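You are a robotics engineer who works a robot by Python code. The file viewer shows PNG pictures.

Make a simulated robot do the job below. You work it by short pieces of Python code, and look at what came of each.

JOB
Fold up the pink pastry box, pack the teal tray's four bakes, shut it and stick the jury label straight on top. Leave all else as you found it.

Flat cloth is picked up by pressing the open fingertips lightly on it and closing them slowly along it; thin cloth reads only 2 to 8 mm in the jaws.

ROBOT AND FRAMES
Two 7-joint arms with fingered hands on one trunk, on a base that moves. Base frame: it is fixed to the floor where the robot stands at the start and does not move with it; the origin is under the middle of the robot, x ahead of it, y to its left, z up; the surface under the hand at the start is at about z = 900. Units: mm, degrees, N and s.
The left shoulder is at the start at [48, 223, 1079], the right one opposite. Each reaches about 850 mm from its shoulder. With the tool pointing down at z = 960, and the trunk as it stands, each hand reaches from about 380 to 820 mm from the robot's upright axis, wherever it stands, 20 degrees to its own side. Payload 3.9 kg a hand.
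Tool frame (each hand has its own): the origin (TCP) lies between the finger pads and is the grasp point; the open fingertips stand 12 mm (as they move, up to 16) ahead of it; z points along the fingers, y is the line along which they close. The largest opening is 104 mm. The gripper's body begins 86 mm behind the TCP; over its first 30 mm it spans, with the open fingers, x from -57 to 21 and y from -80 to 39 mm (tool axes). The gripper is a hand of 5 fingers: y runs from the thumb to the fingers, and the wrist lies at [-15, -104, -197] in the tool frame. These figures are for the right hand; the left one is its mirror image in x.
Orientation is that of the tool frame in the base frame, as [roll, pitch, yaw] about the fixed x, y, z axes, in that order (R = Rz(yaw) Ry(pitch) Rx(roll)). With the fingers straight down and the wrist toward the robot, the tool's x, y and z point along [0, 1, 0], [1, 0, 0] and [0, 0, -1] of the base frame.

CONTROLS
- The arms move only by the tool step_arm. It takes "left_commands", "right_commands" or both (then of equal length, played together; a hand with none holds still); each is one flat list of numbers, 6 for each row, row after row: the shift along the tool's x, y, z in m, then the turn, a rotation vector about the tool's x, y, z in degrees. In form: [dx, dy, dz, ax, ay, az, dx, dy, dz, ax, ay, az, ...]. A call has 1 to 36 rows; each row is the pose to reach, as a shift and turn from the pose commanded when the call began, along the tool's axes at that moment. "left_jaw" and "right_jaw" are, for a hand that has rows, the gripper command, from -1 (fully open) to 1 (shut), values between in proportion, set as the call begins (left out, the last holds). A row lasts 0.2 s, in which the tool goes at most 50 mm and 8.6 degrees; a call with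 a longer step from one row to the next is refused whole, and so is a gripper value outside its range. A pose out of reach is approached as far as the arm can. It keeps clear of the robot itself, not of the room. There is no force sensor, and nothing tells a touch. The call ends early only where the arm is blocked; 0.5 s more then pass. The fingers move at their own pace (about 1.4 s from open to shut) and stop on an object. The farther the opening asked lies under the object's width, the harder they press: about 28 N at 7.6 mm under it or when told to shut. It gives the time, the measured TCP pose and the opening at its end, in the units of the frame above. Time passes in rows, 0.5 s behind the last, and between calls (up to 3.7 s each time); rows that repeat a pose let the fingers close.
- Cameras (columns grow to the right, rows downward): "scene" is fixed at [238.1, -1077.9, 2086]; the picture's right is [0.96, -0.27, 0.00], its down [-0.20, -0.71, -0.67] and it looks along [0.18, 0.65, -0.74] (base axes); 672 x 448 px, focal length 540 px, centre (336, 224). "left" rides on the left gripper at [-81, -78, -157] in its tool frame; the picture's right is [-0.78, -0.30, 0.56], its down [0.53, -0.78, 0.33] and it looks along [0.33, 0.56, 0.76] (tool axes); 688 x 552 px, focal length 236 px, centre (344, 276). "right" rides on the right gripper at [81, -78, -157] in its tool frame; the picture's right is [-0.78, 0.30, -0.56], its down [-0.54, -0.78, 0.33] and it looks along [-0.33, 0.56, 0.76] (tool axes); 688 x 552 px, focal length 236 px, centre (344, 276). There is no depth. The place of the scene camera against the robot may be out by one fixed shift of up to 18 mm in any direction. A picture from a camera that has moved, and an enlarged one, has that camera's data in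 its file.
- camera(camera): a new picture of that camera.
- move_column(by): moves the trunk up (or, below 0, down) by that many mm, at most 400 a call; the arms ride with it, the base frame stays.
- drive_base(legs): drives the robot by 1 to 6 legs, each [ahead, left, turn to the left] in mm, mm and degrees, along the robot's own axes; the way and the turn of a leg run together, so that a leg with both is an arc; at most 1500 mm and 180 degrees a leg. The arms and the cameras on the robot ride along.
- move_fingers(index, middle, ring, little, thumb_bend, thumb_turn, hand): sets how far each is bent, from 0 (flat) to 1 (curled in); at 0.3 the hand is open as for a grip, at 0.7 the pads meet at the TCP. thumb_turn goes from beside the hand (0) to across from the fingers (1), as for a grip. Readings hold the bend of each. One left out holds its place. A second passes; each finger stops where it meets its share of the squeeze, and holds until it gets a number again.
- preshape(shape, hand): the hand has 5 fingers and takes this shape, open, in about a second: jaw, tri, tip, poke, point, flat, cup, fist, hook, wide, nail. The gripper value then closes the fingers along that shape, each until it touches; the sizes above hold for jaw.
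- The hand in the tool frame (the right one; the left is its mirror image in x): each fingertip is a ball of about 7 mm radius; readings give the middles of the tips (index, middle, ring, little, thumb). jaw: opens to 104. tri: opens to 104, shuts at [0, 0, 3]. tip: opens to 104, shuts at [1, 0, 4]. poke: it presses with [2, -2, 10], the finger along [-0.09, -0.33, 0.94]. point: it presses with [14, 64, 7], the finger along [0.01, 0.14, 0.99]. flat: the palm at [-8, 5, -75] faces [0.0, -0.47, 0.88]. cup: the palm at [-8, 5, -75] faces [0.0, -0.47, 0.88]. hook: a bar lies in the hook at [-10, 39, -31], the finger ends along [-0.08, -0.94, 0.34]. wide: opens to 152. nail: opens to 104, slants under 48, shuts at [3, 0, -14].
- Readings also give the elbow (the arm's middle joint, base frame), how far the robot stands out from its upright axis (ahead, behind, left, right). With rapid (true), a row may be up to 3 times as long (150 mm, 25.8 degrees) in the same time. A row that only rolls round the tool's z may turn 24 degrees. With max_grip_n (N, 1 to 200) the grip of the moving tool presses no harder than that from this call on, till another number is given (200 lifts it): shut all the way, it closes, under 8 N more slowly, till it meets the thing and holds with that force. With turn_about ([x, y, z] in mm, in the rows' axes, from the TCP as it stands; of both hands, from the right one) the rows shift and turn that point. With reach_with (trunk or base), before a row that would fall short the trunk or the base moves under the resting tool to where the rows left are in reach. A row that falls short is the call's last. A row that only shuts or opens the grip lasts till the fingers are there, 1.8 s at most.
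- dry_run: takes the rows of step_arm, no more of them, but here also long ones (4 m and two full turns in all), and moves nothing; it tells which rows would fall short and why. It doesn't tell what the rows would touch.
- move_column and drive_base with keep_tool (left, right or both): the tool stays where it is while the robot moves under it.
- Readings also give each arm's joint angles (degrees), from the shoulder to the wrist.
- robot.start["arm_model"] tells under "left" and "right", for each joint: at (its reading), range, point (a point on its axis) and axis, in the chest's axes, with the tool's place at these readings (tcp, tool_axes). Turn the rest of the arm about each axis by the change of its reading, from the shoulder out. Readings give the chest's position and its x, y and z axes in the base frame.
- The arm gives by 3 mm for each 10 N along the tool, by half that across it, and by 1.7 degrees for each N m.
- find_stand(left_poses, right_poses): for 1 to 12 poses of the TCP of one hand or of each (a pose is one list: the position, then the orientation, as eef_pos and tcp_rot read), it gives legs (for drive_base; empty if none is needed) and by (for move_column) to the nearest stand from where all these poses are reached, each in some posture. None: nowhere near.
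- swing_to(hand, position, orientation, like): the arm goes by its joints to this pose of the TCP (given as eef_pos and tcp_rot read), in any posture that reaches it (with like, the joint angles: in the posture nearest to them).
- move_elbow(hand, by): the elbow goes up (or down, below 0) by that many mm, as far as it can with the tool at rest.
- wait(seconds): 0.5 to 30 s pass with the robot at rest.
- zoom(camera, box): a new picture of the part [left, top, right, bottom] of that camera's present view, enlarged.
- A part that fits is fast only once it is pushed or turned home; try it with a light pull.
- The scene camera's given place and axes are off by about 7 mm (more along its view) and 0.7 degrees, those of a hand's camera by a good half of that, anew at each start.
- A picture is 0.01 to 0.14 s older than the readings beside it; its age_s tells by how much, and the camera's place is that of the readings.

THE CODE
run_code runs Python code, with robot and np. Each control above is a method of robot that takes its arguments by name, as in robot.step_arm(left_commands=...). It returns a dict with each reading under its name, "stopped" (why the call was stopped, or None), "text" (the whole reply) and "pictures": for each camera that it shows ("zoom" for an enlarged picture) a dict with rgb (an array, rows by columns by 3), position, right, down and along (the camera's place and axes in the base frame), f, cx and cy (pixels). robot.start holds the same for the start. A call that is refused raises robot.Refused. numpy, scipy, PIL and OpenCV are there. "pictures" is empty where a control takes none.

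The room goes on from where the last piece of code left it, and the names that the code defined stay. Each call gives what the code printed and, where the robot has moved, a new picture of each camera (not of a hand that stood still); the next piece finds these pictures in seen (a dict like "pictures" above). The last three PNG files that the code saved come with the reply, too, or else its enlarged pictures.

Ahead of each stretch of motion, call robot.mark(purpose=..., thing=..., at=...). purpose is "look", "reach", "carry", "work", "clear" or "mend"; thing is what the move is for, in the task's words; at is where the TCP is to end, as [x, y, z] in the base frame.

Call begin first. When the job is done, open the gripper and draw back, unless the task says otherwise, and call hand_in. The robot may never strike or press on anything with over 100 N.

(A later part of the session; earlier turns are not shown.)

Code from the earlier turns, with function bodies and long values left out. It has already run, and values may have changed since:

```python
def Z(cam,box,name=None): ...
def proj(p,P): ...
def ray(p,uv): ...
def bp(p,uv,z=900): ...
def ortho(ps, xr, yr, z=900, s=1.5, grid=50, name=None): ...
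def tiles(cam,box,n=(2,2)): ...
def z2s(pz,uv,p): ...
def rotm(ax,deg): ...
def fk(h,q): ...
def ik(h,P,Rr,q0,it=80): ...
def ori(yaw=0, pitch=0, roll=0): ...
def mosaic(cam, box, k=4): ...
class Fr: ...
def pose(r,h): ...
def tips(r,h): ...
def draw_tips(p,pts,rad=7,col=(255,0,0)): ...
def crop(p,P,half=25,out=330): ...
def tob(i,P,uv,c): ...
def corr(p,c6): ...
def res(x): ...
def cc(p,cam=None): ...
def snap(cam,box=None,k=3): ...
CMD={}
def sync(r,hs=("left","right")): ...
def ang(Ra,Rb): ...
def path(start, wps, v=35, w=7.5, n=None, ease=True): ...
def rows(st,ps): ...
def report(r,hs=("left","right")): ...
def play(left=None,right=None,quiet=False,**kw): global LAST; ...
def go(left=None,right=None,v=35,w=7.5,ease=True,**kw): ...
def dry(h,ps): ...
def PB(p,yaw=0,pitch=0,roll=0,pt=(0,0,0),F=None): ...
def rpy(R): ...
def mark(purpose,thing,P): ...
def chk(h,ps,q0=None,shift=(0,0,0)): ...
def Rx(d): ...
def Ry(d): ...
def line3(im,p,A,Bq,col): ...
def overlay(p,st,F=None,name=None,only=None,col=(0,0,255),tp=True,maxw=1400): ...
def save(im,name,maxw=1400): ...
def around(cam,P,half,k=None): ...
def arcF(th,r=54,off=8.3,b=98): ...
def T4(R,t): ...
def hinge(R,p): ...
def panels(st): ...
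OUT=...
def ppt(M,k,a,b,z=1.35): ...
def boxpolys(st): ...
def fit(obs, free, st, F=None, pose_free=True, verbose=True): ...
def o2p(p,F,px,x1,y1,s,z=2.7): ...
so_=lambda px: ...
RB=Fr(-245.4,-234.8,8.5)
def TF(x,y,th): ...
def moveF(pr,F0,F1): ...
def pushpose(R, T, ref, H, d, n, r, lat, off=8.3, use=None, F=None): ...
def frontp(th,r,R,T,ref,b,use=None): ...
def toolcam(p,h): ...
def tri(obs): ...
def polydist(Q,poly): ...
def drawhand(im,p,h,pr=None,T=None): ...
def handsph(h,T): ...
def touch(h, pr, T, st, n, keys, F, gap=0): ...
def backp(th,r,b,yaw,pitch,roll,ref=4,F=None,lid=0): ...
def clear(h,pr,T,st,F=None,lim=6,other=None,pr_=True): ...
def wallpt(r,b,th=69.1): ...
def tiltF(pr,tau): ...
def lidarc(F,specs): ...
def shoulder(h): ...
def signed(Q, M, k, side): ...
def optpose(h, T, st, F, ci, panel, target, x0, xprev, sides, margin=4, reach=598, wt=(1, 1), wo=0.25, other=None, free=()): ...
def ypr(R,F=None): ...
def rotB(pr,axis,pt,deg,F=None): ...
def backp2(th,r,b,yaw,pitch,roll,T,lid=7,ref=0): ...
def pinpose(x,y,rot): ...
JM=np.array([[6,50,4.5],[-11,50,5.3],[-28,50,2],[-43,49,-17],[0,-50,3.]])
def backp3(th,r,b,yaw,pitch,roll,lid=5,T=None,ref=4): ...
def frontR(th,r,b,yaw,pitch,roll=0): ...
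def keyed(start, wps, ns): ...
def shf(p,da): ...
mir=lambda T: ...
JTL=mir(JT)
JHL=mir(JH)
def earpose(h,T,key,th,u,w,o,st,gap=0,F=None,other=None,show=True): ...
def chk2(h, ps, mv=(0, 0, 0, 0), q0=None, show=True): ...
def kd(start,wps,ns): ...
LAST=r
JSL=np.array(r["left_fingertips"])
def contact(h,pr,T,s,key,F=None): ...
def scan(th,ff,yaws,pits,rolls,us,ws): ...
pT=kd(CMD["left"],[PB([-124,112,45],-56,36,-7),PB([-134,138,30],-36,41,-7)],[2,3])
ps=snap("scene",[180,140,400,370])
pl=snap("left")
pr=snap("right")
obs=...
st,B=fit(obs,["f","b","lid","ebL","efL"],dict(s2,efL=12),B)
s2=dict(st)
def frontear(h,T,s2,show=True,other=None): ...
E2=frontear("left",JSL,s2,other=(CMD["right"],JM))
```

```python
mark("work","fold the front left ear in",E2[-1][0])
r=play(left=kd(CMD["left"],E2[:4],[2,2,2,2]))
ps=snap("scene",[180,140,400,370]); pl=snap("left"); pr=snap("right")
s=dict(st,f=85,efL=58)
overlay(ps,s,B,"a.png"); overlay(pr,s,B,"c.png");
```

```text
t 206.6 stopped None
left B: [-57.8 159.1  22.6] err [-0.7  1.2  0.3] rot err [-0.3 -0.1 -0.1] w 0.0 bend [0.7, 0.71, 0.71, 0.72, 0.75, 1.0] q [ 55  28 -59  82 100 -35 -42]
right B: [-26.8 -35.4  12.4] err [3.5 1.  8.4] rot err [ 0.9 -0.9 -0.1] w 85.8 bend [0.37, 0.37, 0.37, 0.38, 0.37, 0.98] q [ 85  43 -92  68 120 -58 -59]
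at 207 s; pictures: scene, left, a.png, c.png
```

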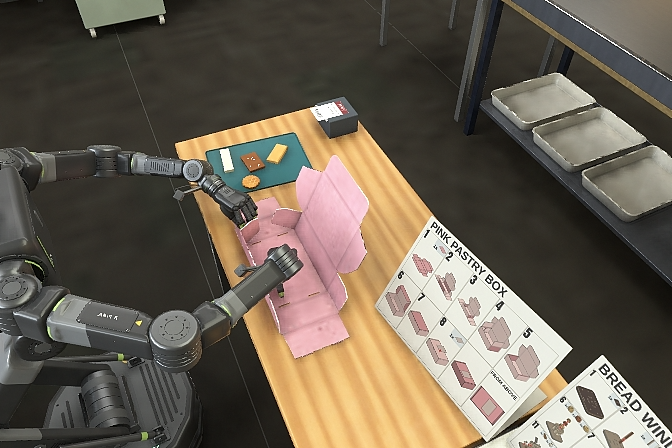

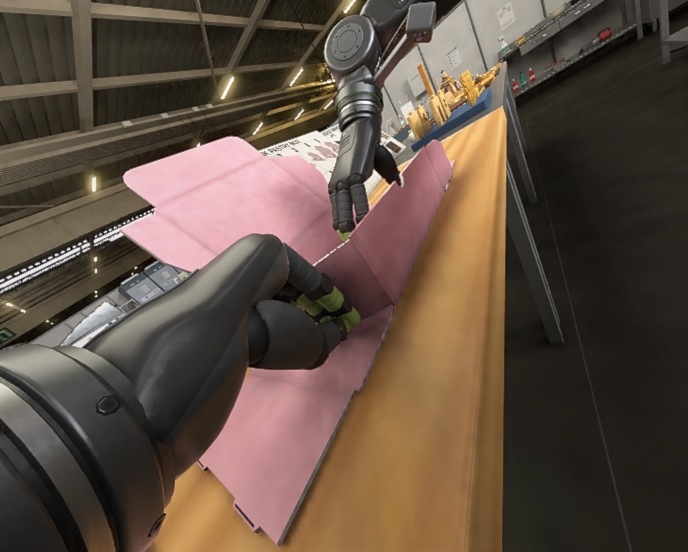

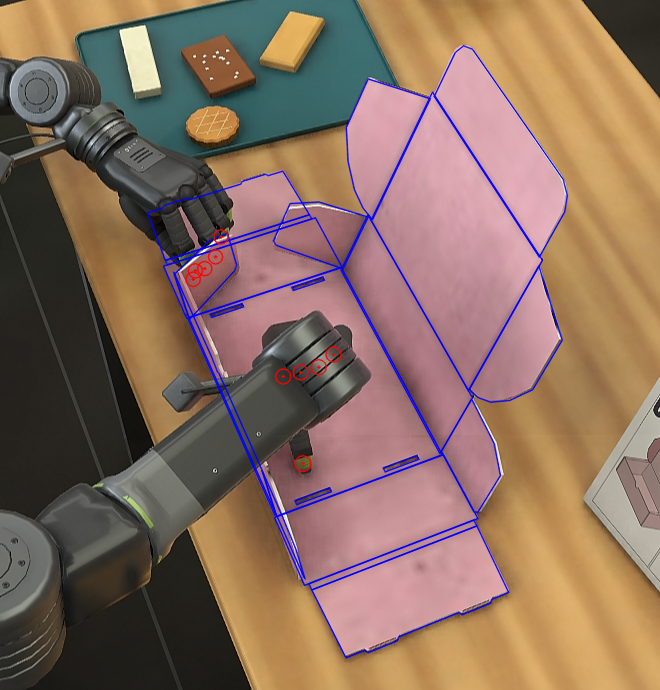

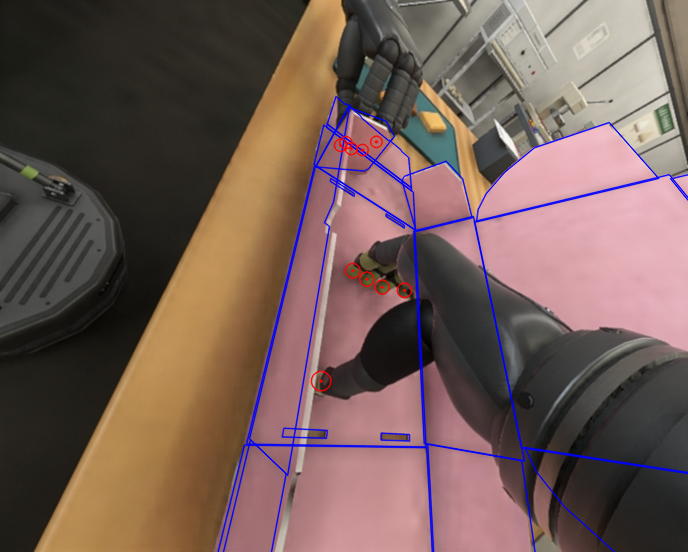

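```python
pe=earpose("left",JSL,"efL",139,32,55,(-80,27,-8),dict(st,f=74))
r=play(left=kd(CMD["left"],E2[4:7]+[pe,pe],[2,2,2,3,2]))
ps=snap("scene",[180,140,400,370]); pl=snap("left"); pr=snap("right")
s=dict(st,f=74,efL=139)
overlay(ps,s,B,"a.png"); overlay(pl,s,B,"b.png"); overlay(pr,s,B,"c.png");
```

```text
efL 139 tcp [-41.  90.  46.]   index3/efL- 0
t 209.1 stopped None
left B: [-42.4  90.6  45.7] err [-1.7  0.6  0.1] rot err [-0.1 -0.2  0. ] w 0.0 bend [0.71, 0.71, 0.71, 0.72, 0.75, 1.0] q [ 68   9 -59  52 111 -59 -58]
right B: [-27.3 -35.6  12.4] err [3.  0.8 8.4] rot err [ 0.8 -0.9 -0.4] w 84.5 bend [0.37, 0.37, 0.37, 0.38, 0.38, 0.98] q [ 85  43 -92  68 119 -58 -59]
at 209 s; pictures: scene, left, a.png, b.png, c.png
```

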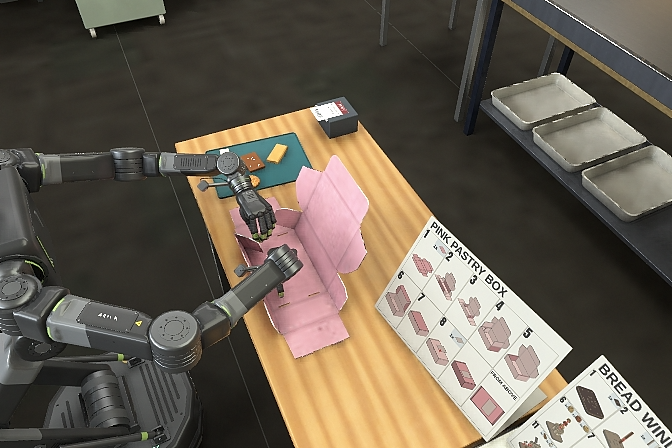

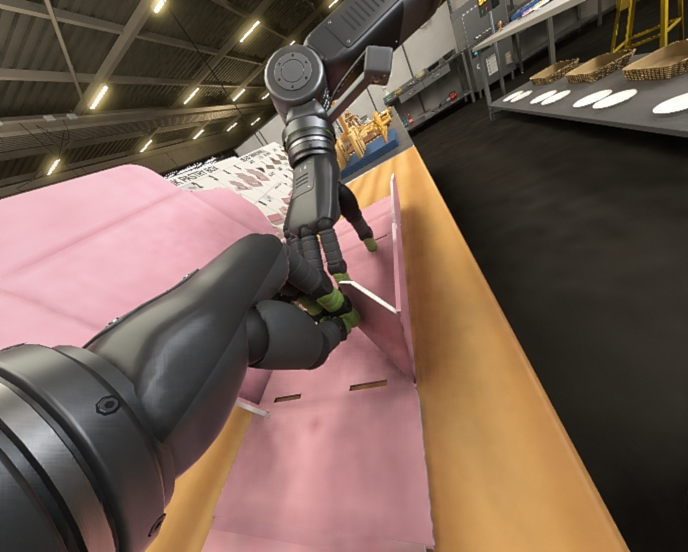

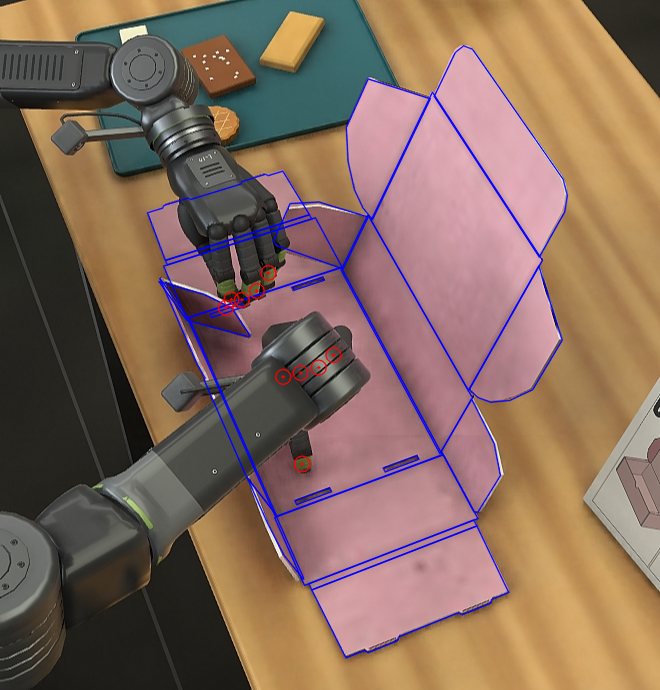

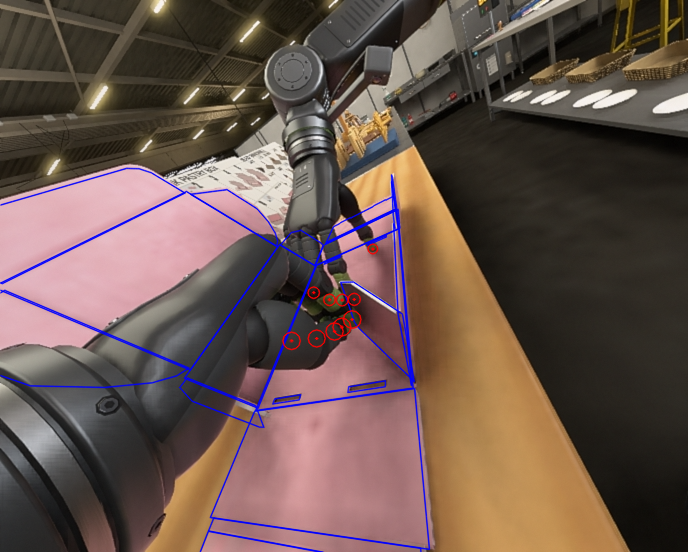

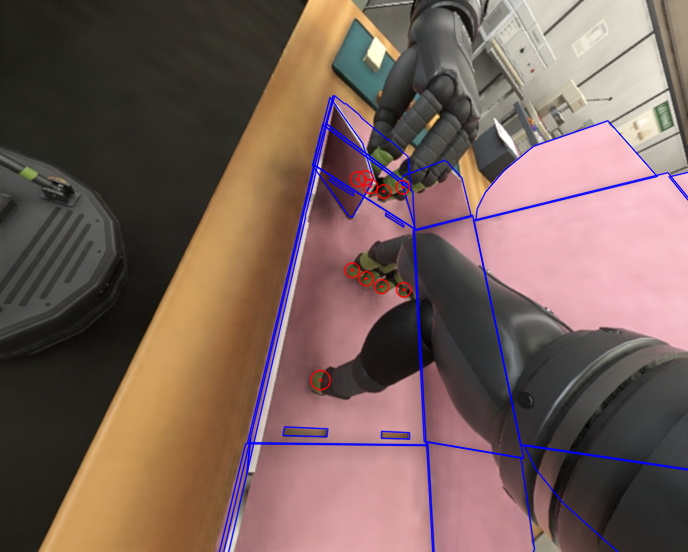

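```python
JM=np.array(LAST["right_fingertips"]); print(RB.l(B.w([[0,0,0],[-73,273.7,0],[-73,-273.7,0]])).round())
J0L=(JTL*0.38+JHL*0.62); J0L=JHL+(JTL-JHL)*(6/31.5); print(J0L.round())
D=110; BN=Fr(*B.w([-D,0,0])[:2],B.th)
s3=dict(st,efL=68)
pR=[CMD["right"]]*3+kd(CMD["right"],[PB([-30,-34,19],78),PB([-60,-8,18],86.5),PB([-75,-5,18],86.5),PB([-69-D,-5,18],86.5),PB([-20,-40,24],80,F=BN),PB([-2,-55,16],76,F=BN),PB([0,-56,4],76,F=BN)],[1,2,1,6,3,1,2])
hover=PB([-59,305,25],-90,45,0,pt=J0L[4],F=BN)
pL=kd(CMD["left"],[PB([-34,128,62],-80,28,-6),PB([-45,170,100],-82,30,-4),PB([-130,240,100],-87,40,-1),hover],[2,2,4,4])
for p in pL: print(B.l(p[0]).round(),end=""); clear("left",p,J0L,s3,lim=12,other=(CMD["right"],JM))
clear("left",hover,J0L,s3,BN,lim=20)
for p in pR[3:8]: print(B.l(p[0]).round(),end=""); clear("right",p,JM,s3,lim=12)
for p in pR[-6:]: print(BN.l(p[0]).round(),end=""); clear("right",p,JM,s3,BN,lim=12)
print(chk2("left",pL,show=False),chk2("right",pR,show=False))
```

```text
[[ 593.  -21.    0.]
 [ 518.  252.    0.]
 [ 523. -295.    0.]]
[[ -6.  33.   5.]
 [ 11.  33.   6.]
 [ 27.  34.   3.]
 [ 42.  34. -14.]
 [  0. -34.   4.]]
[-37. 109.  52.]   thumb3/efL- -10
[-34. 128.  62.]   thumb3/efL- 6
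[-36. 149.  84.]   
[-45. 170. 100.]   
[-61. 189. 100.]   
[-85. 208. 100.]   
[-111.  225.  100.]   
[-130.  240.  100.]   
[-143.  253.   96.]   
[-154.  265.   85.]   
[-163.  275.   69.]   
[-169.  284.   52.]   
   
[-30. -34.  19.]   thumb3/base+ 4; thumb3/table 7
[-41. -21.  18.]   thumb3/base+ 4; thumb3/table 7
[-60.  -8.  18.]   thumb3/base+ 4; thumb2/f+ 6; thumb3/table 6
[-75.  -5.  18.]   thumb2/f+ -9; thumb3/base+ 4; thumb3/table 6
[-94.  -3.  18.]   middle3/f+ -7; middle3/base+ 5; thumb3/table 6
[-60. -13.  20.]   thumb2/f+ 4; thumb3/base+ 5; middle3/table 11
[-41. -26.  22.]   thumb3/base+ 8; index3/table 11
[-20. -40.  24.]   thumb3/base+ 10
[ -2. -55.  16.]   thumb3/base+ 2; thumb3/table 4
[ -0. -56.   9.]   thumb3/base+ -5; thumb3/table -2; thumb3/sR+ 10
[  0. -56.   4.]   thumb3/base- -9; thumb3/table -8; thumb3/sR+ 8
[29, 31, 34, 37, 40, 39, 38, 36, 35, 34, 32, 31] [43, 41, 41, 40, 39, 39, 40, 41, 43, 44, 44, 40, 39, 40, 44, 45, 46, 46, 46]
at 209 s; pictures: none, as the robot has not moved
```

```python
pR=[CMD["right"]]*3+kd(CMD["right"],[PB([-30,-34,19],79),PB([-58,-8,18],88),PB([-73,-5,18],88),PB([-67.5-D,-5,18],88),PB([-20,-38,24],80,F=BN),PB([-2,-51,16],76,F=BN),PB([0,-52,4],76,F=BN)],[1,2,1,6,3,1,2])
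pL=kd(CMD["left"],[PB([-34,130,62],-80,28,-6),PB([-45,172,100],-82,30,-4),PB([-130,240,102],-87,40,-1),hover],[2,2,7,7])
mark("carry","the box to the table edge, to get under its side flaps",pR[-1][0])
r=play(left=pL,right=pR,left_jaw=0.0); print(r["left_fingertips"])
ps=snap("scene",[150,150,380,380]); pl=snap("left"); pr=snap("right")
overlay(ps,s3,BN,"a.png"); overlay(pl,s3,BN,"b.png"); overlay(pr,s3,BN,"c.png");
```

```text
t 214.2 stopped None
left B: [-171.6  284.7   52.5] err [-2.6  1.1  0.9] rot err [ 0.1  0.2 -0.2] w 51.9 bend [0.5, 0.5, 0.5, 0.5, 0.5, 1.0] q [ 43  41 -40  82 133 -72 -81]
right B: [-109.4  -48.6   13.6] err [0.6 3.4 9.6] rot err [ 0.8 -0.7  0. ] w 85.9 bend [0.37, 0.38, 0.37, 0.38, 0.37, 0.98] q [ 86  57 -95  92 114 -52 -49]
[[-5.7, 33.0, 4.3], [10.7, 32.7, 3.8], [26.3, 34.4, -0.3], [42.4, 36.4, -11.7], [-0.1, -34.3, 2.5]]
at 214 s; pictures: scene, right, left, a.png, b.png, c.png
```

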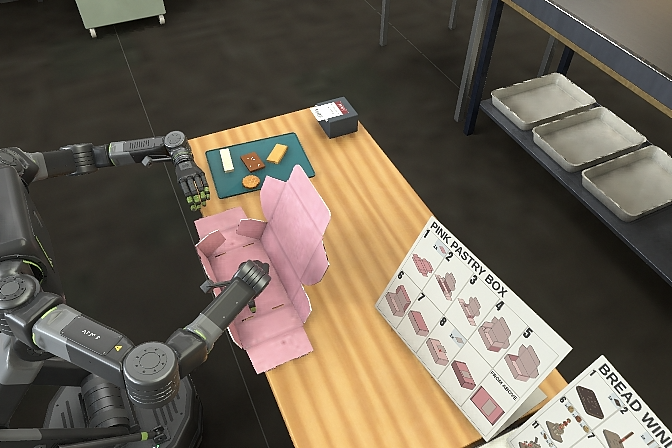

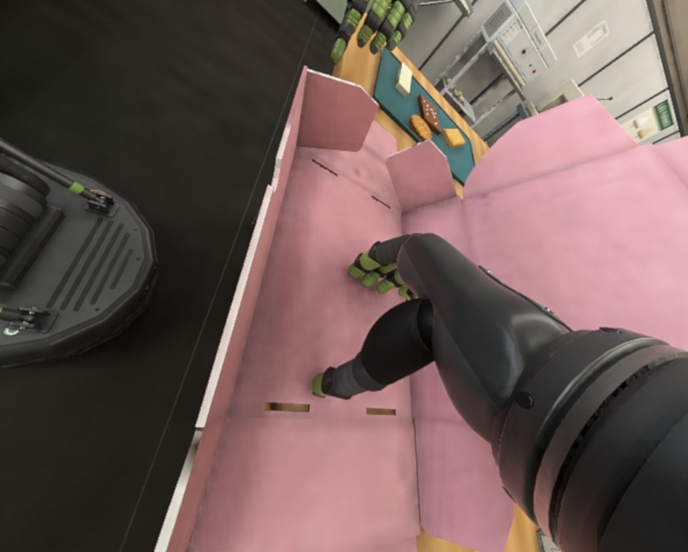

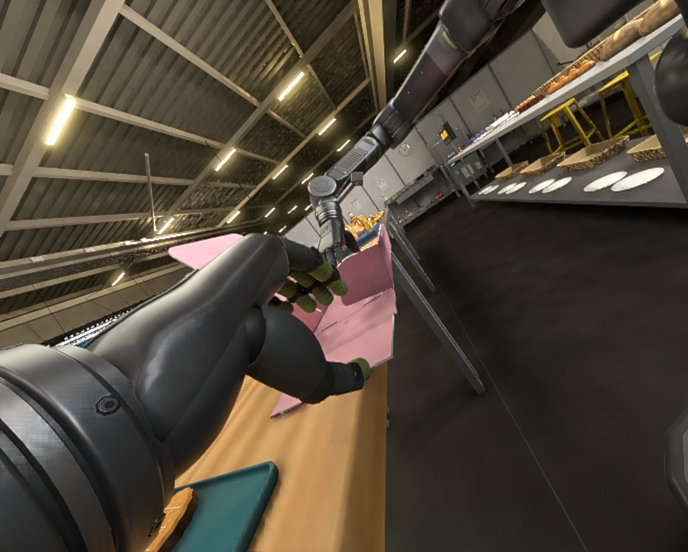

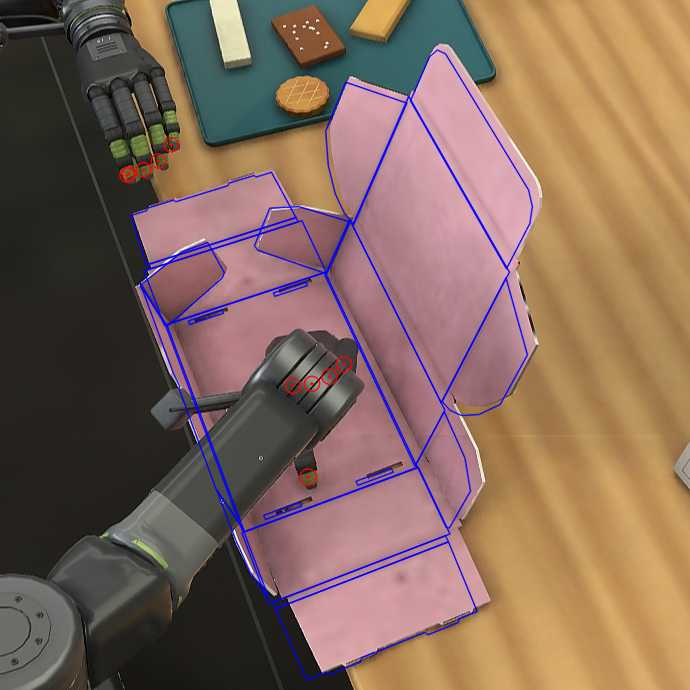

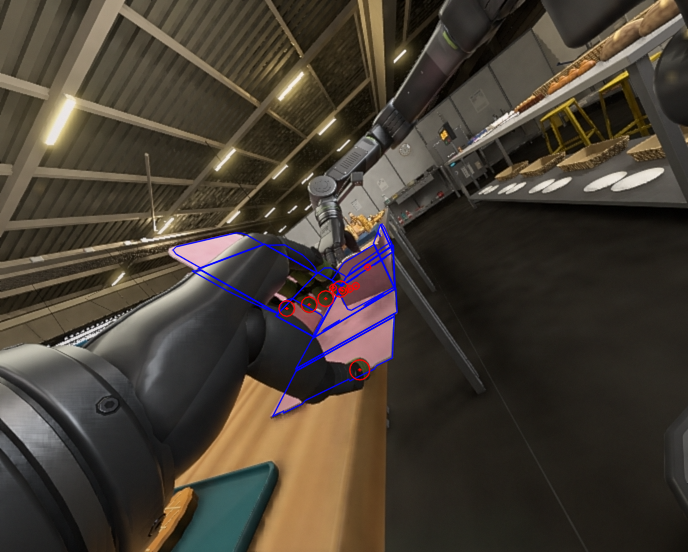

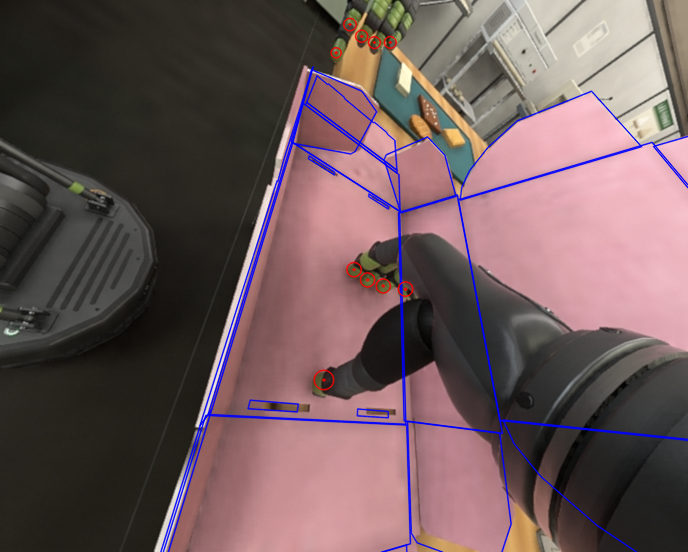

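```python
J0L=np.array(r["left_fingertips"])
obs=[(ps,(211,315),"base",-41.7,116.7),(ps,(295,285),"base",41.7,116.7),(ps,(294,507),"base",-41.7,-116.7),(ps,(386,469),"base",41.7,-116.7),(ps,(132,214),"iL",-73,273.7),(ps,(273,171),"iL",73,273.7),(ps,(490,604),"iR",73,-273.7),(ps,(322,670),"iR",-73,-273.7),
(ps,(410,98),"lid",305.7,112),(ps,(518,271),"lid",305.7,-112),(ps,(205,240),"efL",-134,194.6),(ps,(226,269),"efL",-84,192.6),(ps,(275,206),"ebL",134,194.6),(ps,(484,483),"ebR",134,-194.6),
(pr,(287,407),"base",-41.7,-116.7),(pr,(381,411),"base",41.7,-116.7),(pr,(324,166),"base",-41.7,116.7),(pr,(380,201),"base",41.7,116.7),(pr,(306,67),"f",-151.7,120.6),(pr,(203,428),"f",-151.7,-120.6),(pl,(392,358),"iL",-73,273.7),(pl,(272,416),"iL",73,273.7)]
st,B=fit(obs,["f","b","lid","ebL","efL"],s3,BN)
print(RB.l(B.w([[0,0,0],[-73,273.7,0],[-73,-273.7,0]])).round(1))
# table edge as the left camera sees it
print([RB.l(bp(pl,uv,900)).round(1) for uv in [(386,400),(386,480),(386,545)]])
def thumbarc(h,T,a,F,rows_):
    sg=1 if h=="left" else -1
    return [PB([a,sg*(123.5+r_*np.cos(np.radians(ph))),1.35+r_*np.sin(np.radians(ph))],-90*sg,pt_,0,pt=T[4],F=F) for ph,r_,pt_ in rows_]
A=[PB([-59,292,-4],-90,45,0,pt=J0L[4]),PB([-59,272,-17],-90,45,0,pt=J0L[4])]+thumbarc("left",J0L,-59,B,[(-7,139,45),(5,137,45),(20,133,45),(40,128,43),(60,124,38),(78,121,30),(86,120,27)])
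for p,sL in zip(A,[0,0,0,10,23,40,58,75,83]):
    print(B.l(p[0]).round(),end=""); clear("left",p,J0L,dict(st,sL=sL,pL=0.1*sL,iL=0.1*sL,efL=max(68,sL+5),ebL=max(62,sL)),lim=14,other=(CMD["right"],JM))
chk2("left",A)
```

```text
pose [ 242.3 -183.2] 10.26 {'f': 73.1, 'b': 61.6, 'lid': 4.5, 'ebL': 65.3, 'efL': 70.1} res [-0.6  0.6 -0.8  1.5 -0.9 -0.1 -2.   2.2  0.3  1.6 -1.2 -0.5 -0.1 -0.5 -0.3  3.6  1.1 -4.2 -1.2 -4.5 -1.   0.6 -0.9  1.7  0.9  0.1 -0.4  0.4  0.6  0.   0.7  0.5  1.5
  2.   1.7  1.6  1.3 -0.7 -0.3  0.3 -0.7  0.1 -1.   2.8]
[[ 490.   -21.     0. ]
 [ 408.6  250.3    0. ]
 [ 425.4 -296.8    0. ]]
[array([414.4, 289. ,   0. ]), array([412.8, 339.1,   0. ]), array([412.1, 362.6,   0. ])]
[-59. 270.  22.]   thumb3/iL- 7
[-59. 250.   9.]   thumb3/iL- 6; thumb3/table 14
[-59. 239.  10.]   thumb2/iL- 1; thumb3/table 14
[-59. 237.  39.]   thumb3/iL- 1
[-59. 226.  73.]   thumb3/iL- 2
[-59. 198. 109.]   thumb3/iL- -3
[-59. 160. 132.]   thumb3/iL- -5
[-59. 120. 139.]   thumb3/iL- -5
[-59. 102. 139.]   thumb3/iL- -4
 ok 33 [ 32  26 -19  80 113 -82 -76] elbow [-340.  523.   38.] wrist [-44. 483.  88.]
 ok 34 [ 32  24 -20  80 111 -81 -77] elbow [-340.  511.   31.] wrist [-44. 463.  75.]
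 ok 35 [ 32  23 -21  81 110 -80 -76] elbow [-338.  507.   30.] wrist [-44. 452.  76.]
 ok 36 [ 33  24 -21  84 111 -79 -72] elbow [-333.  512.   36.] wrist [-44. 451. 105.]
 ok 37 [ 36  24 -21  88 110 -78 -66] elbow [-323.  512.   44.] wrist [-44. 439. 138.]
 ok 41 [ 41  24 -25  92 108 -74 -58] elbow [-302.  509.   58.] wrist [-44. 409. 182.]
 ok 45 [ 48  23 -33  94 104 -70 -49] elbow [-274.  504.   83.] wrist [-44. 364. 223.]
 ok 44 [ 58  21 -44  93  99 -67 -41] elbow [-241.  495.  121.] wrist [-44. 309. 258.]
 ok 43 [ 61  20 -48  92  97 -65 -38] elbow [-229.  487.  137.] wrist [-44. 285. 267.]
at 214 s; pictures: none, as the robot has not moved
```

```python
mark("work","fold the left side wall up",A[-1][0])
r=play(left=kd(CMD["left"],A,[2,2,2,2,2,2,2,2,1]))
ps=snap("scene",[150,150,380,380]); pl=snap("left"); pr=snap("right")
s=dict(st,sL=84,pL=8,iL=8,efL=88,ebL=86)
overlay(ps,s,B,"a.png"); overlay(pl,s,B,"b.png"); overlay(pr,s,B,"c.png");
```

```text
t 218.3 stopped None
left B: [-60.4 103.4 139.5] err [-1.5  0.9  0.6] rot err [0.1 0.  0.1] w 51.7 bend [0.5, 0.5, 0.5, 0.5, 0.52, 1.0] q [ 70  26 -61  93 107 -55 -39]
right B: [ -5.3 -51.3  13.7] err [2.4 1.5 9.7] rot err [ 0.8 -0.7 -0.5] w 86.4 bend [0.37, 0.36, 0.37, 0.38, 0.37, 0.98] q [ 86  57 -95  92 114 -52 -48]
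at 218 s; pictures: scene, left, a.png, b.png, c.png
```

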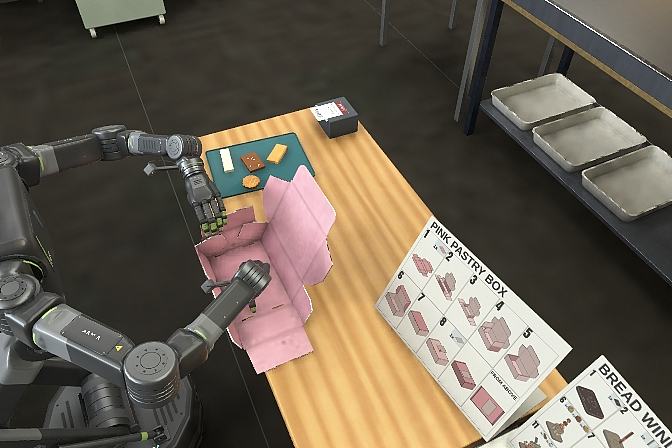

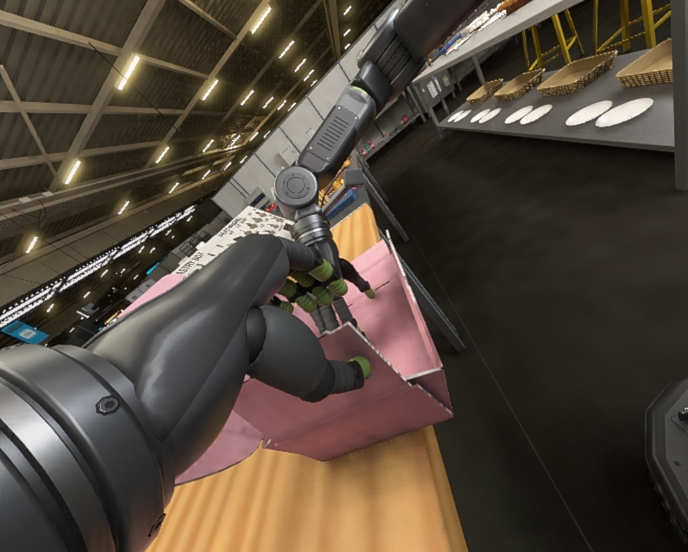

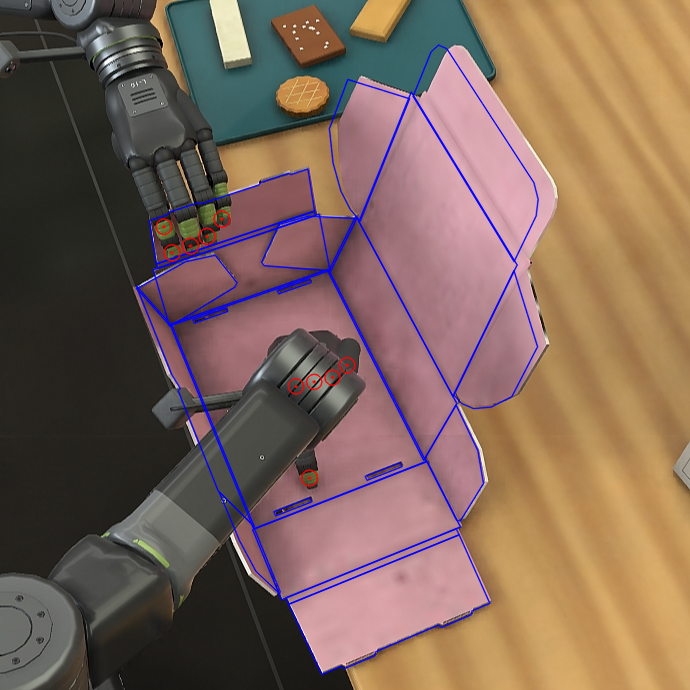

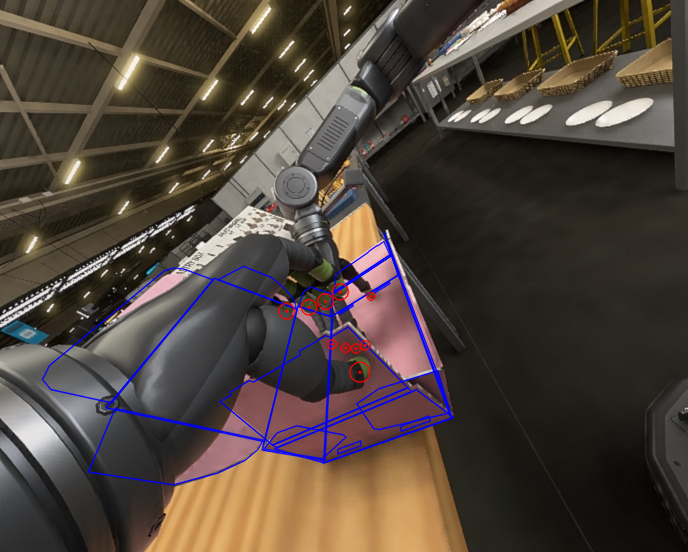

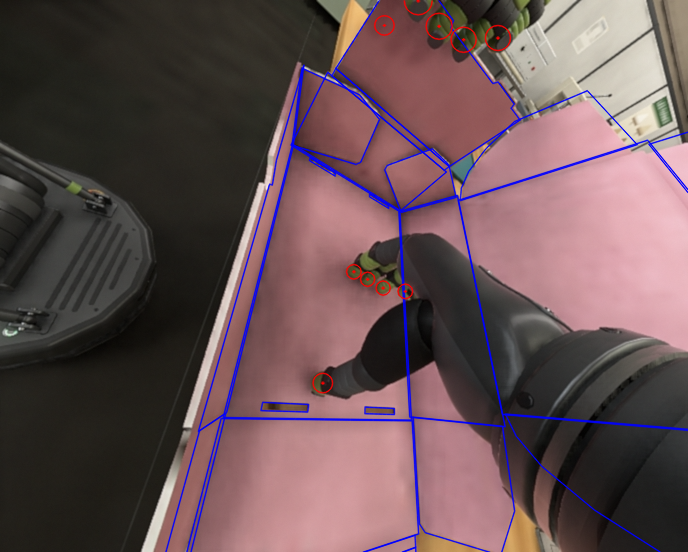

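```python
def tipp(h,T,i,a,b,z,pt_,F=None,roll=0):
    sg=1 if h=="left" else -1
    return PB([a,sg*b,z],-90*sg,pt_,roll*sg,pt=T[i],F=F)
wp=[tipp("left",J0L,4,-55,180,122,33),tipp("left",J0L,4,-35,245,125,42),tipp("left",J0L,1,-2,262,128,45)]
pT=kd(CMD["left"],wp,[3,2,3])
for p in pT: print(B.l(p[0]).round(),end=""); clear("left",p,J0L,dict(st,sL=45,pL=2,iL=2),lim=14)
mark("reach","the left inner wall",pT[-1][0])
r=play(left=pT)
ps=snap("scene",[150,150,380,380]); pl=snap("left"); pr=snap("right")
s=dict(st,sL=42,pL=1,iL=1)
overlay(ps,s,B,"a.png"); overlay(pl,s,B,"b.png"); overlay(pr,s,B,"c.png");
```

```text
[-61. 113. 139.]   
[-59. 131. 141.]   
[-55. 153. 143.]   
[-46. 186. 147.]   thumb3/iL+ 7
[-35. 221. 150.]   thumb3/iL- 11
[-27. 247. 144.]   
[-19. 270. 129.]   
[-13. 288. 108.]   
t 220.5 stopped None
left B: [-12.9 287.9 105.4] err [-0.2  0.  -2.2] rot err [-0.2  0.1 -0.1] w 52.3 bend [0.5, 0.5, 0.5, 0.5, 0.51, 1.0] q [ 53  37 -41  74 133 -75 -76]
right B: [ -5.4 -51.   12.9] err [2.4 1.8 8.9] rot err [ 0.7 -0.7 -0.5] w 83.1 bend [0.37, 0.37, 0.37, 0.38, 0.39, 0.99] q [ 86  57 -95  92 114 -51 -48]
at 220 s; pictures: scene, right, left, a.png, b.png, c.png
```

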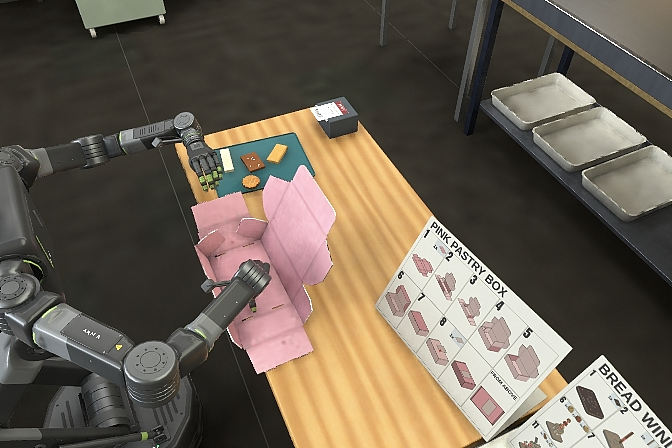

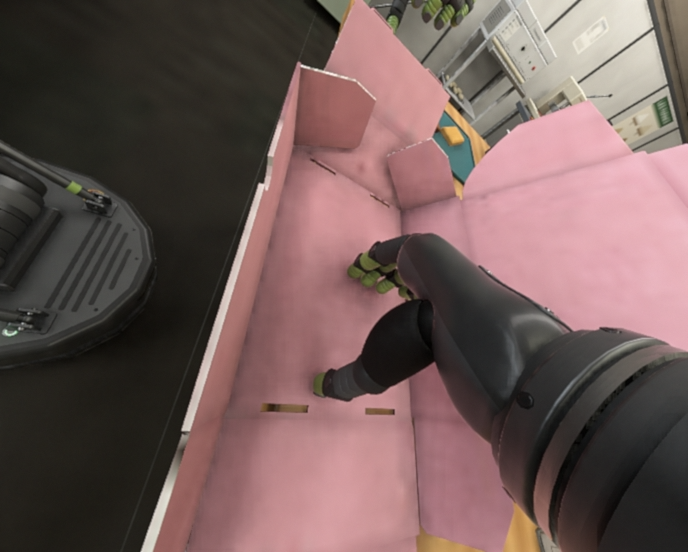

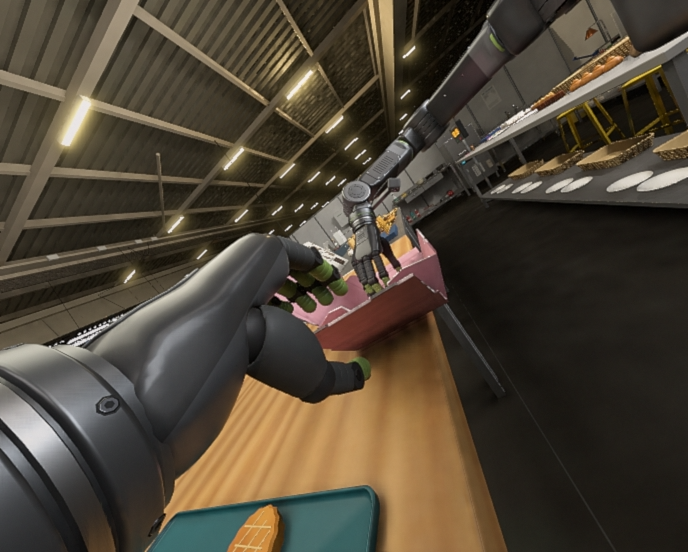

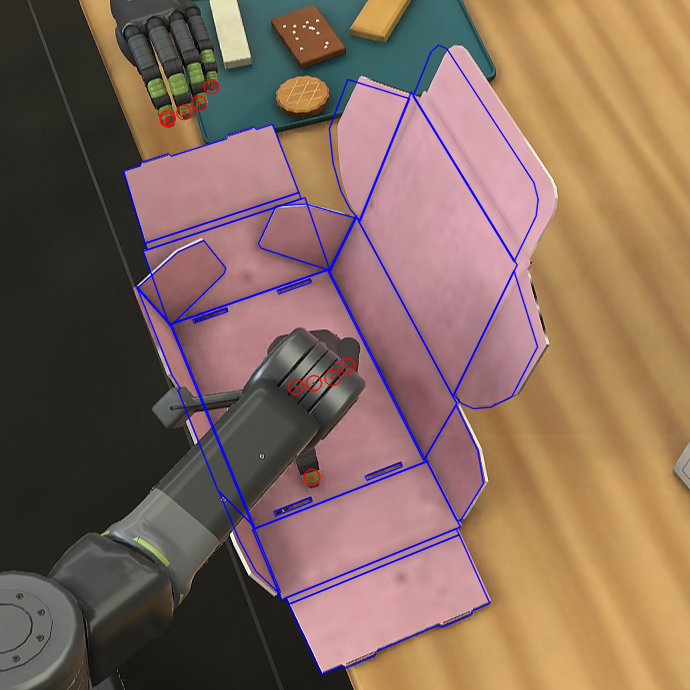

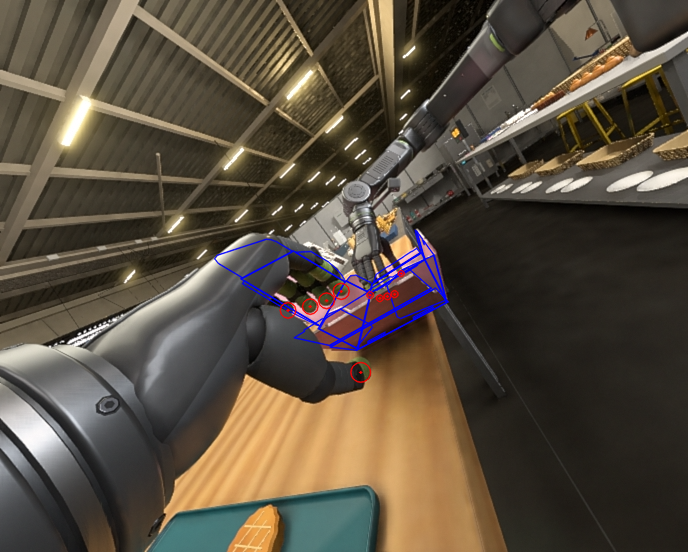

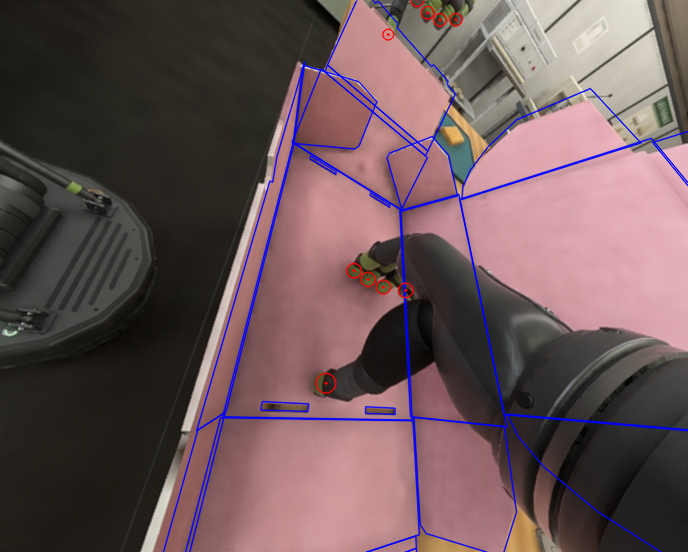

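```python
st.update(f=70,b=60.5,lid=1.5,sL=41,pL=1,iL=1)
def flapose(h,T,ang3,r_,pt_,a,s,F=None,other=None,show=True,roll=0):
    F=F or B; n_="L" if h=="left" else "R"; sg=1 if h=="left" else -1
    s=dict(s); s["s"+n_],s["p"+n_],s["i"+n_]=ang3; M=panels(s); key="i"+n_
    p=ppt(M,key,a,sg*(203.5+r_),-9); n=-M[key][:3,2]
    pr=PB(p,-90*sg,pt_,roll*sg,pt=T[1],F=F)
    T2=T.copy(); T2[4]=[0,-80,-40]
    pr=touch(h,pr,T2,s,n,[key],F)
    if show:
        N,C,rr=handsph(h,T); q=(F.l(C@pr[1].T+pr[0])-M[key][:3,3])@M[key][:3,:3]; d=polydist(q,OUT[key])-rr; i=d.argmin()
        print(ang3,"tcp",F.l(pr[0]).round(),"mid",F.l(pr[0]+pr[1]@T[1]).round(),"thumb",F.l(pr[0]+pr[1]@T[4]).round(),N[i],"r",round(abs(q[i,1])-203.5),end=""); clear(h,pr,T,s,F,lim=10,other=other)
    return pr
S2=[]
for ang3,r_,pt_,bb,ff in [((38,0,0),56,48,60,70),((55,4,4),52,45,60,70),((72,7,7),50,40,60,70),((88,12,12),50,34,60,70),((92,26,26),50,26,66,72),((92,38,38),50,18,75,78),((91,48,48),50,10,85,85)]:
    S2.append(flapose("left",J0L,ang3,r_,pt_,0,dict(st,b=bb,f=ff,ebL=92,efL=92),other=(CMD["right"],JM)))
print(chk2("left",S2,show=False))
```

```text
(38, 0, 0) tcp [-11. 268.  47.] mid [ -0. 244.  68.] thumb [-11. 289.  20.] ring2 r 71   ring2/iL- 0
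(55, 4, 4) tcp [-11. 231.  86.] mid [ -0. 206. 107.] thumb [-11. 254.  60.] middle2 r 66   middle2/iL- -0
(72, 7, 7) tcp [-11. 188. 109.] mid [  0. 161. 127.] thumb [-11. 213.  85.] middle2 r 65   middle2/iL- -0
(88, 12, 12) tcp [-11. 144. 116.] mid [  0. 114. 131.] thumb [-11. 171.  95.] index3 r 50   index3/iL- 0
(92, 26, 26) tcp [-11. 114. 106.] mid [ -0.  83. 117.] thumb [-11. 143.  89.] index3 r 50   index3/iL- -0
(92, 38, 38) tcp [-11. 102.  92.] mid [ 0. 70. 99.] thumb [-11. 134.  79.] index3 r 50   index3/iL- -0; thumb3/pL- 4; thumb3/sL- 4; thumb3/efL- 10
(91, 48, 48) tcp [-11.  99.  80.] mid [ 0. 67. 82.] thumb [-11. 133.  71.] index3 r 50   index3/iL- -0; thumb3/sL- 1; thumb3/pL- 1; thumb3/efL- 7
[29, 34, 39, 41, 39, 38, 37]
at 220 s; pictures: none, as the robot has not moved
```

```python
pT=kd(CMD["left"],[tipp("left",J0L,1,0,258,90,47)]+S2,[2,1,2,2,2,2,2,2])
for p in pT[:4]: print(B.l(p[0]).round(),end=""); clear("left",p,J0L,st,lim=14)
mark("work","roll the left inner wall over the ears",pT[-1][0])
r=play(left=pT,max_grip_n=200)
ps=snap("scene",[150,150,380,380]); pl=snap("left"); pr=snap("right")
s=dict(st,sL=91,pL=48,iL=48,b=84,f=84,ebL=95,efL=95)
overlay(ps,s,B,"a.png"); overlay(pl,s,B,"b.png"); overlay(pr,s,B,"c.png");
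```

```text
[-12. 287.  89.]   
[-11. 283.  69.]   
[-11. 268.  47.]   middle2/iL- 10; thumb3/table 11
[-11. 251.  63.]   middle3/iL- -8
t 224.0 stopped None
left B: [-11.4  99.   91.3] err [-0.7 -0.5 11.6] rot err [-1.5 -0.3  0. ] w 52.5 bend [0.49, 0.49, 0.5, 0.5, 0.51, 1.0] q [ 77  16 -69  76 102 -64 -42]
right B: [ -5.8 -51.1  13.1] err [2.  1.7 9.1] rot err [ 0.8 -0.9  0. ] w 83.1 bend [0.37, 0.37, 0.37, 0.38, 0.39, 0.99] q [ 86  57 -95  92 114 -52 -49]
at 224 s; pictures: scene, left, a.png, b.png, c.png
```

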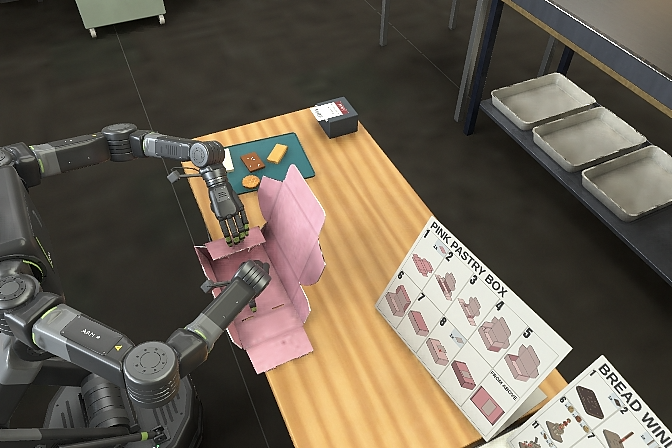

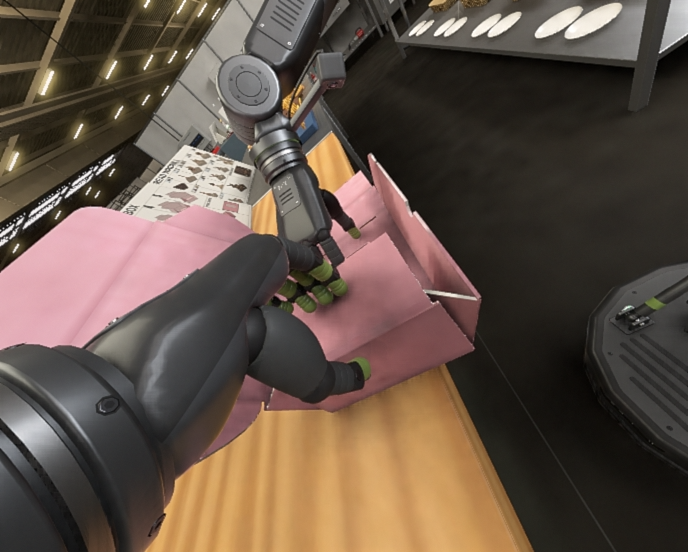

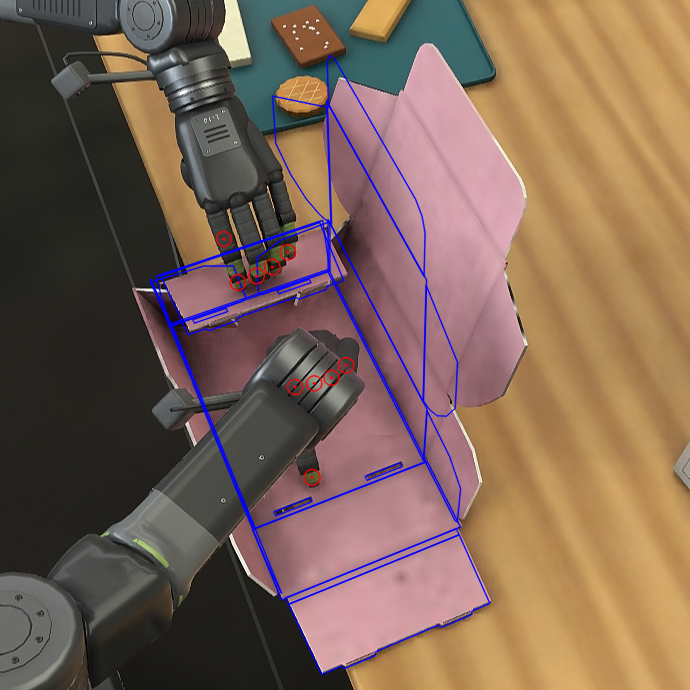

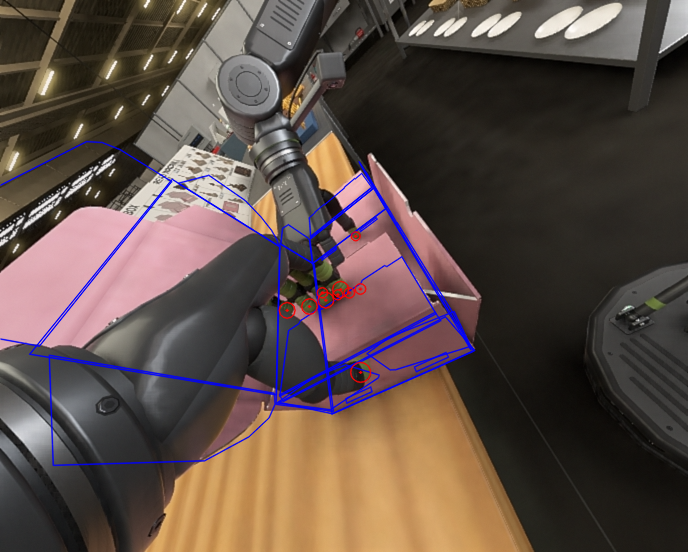

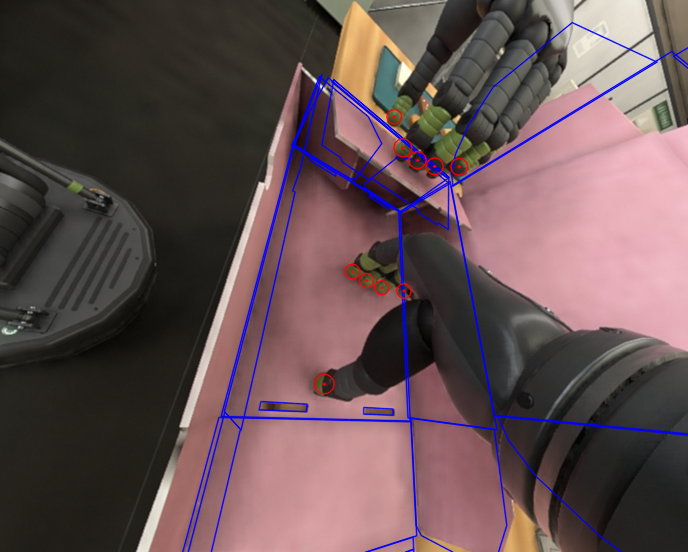

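```python
ps2=snap("scene",[185,200,295,290],6); pr2=snap("right",[280,50,500,260],5); pl2=snap("left",[250,200,500,430],4)
save(ps2["rgb"],"a.png"); save(pl2["rgb"],"b.png"); save(pr2["rgb"],"c.png")
```

```text
at 224 s; pictures: a.png, b.png, c.png
```

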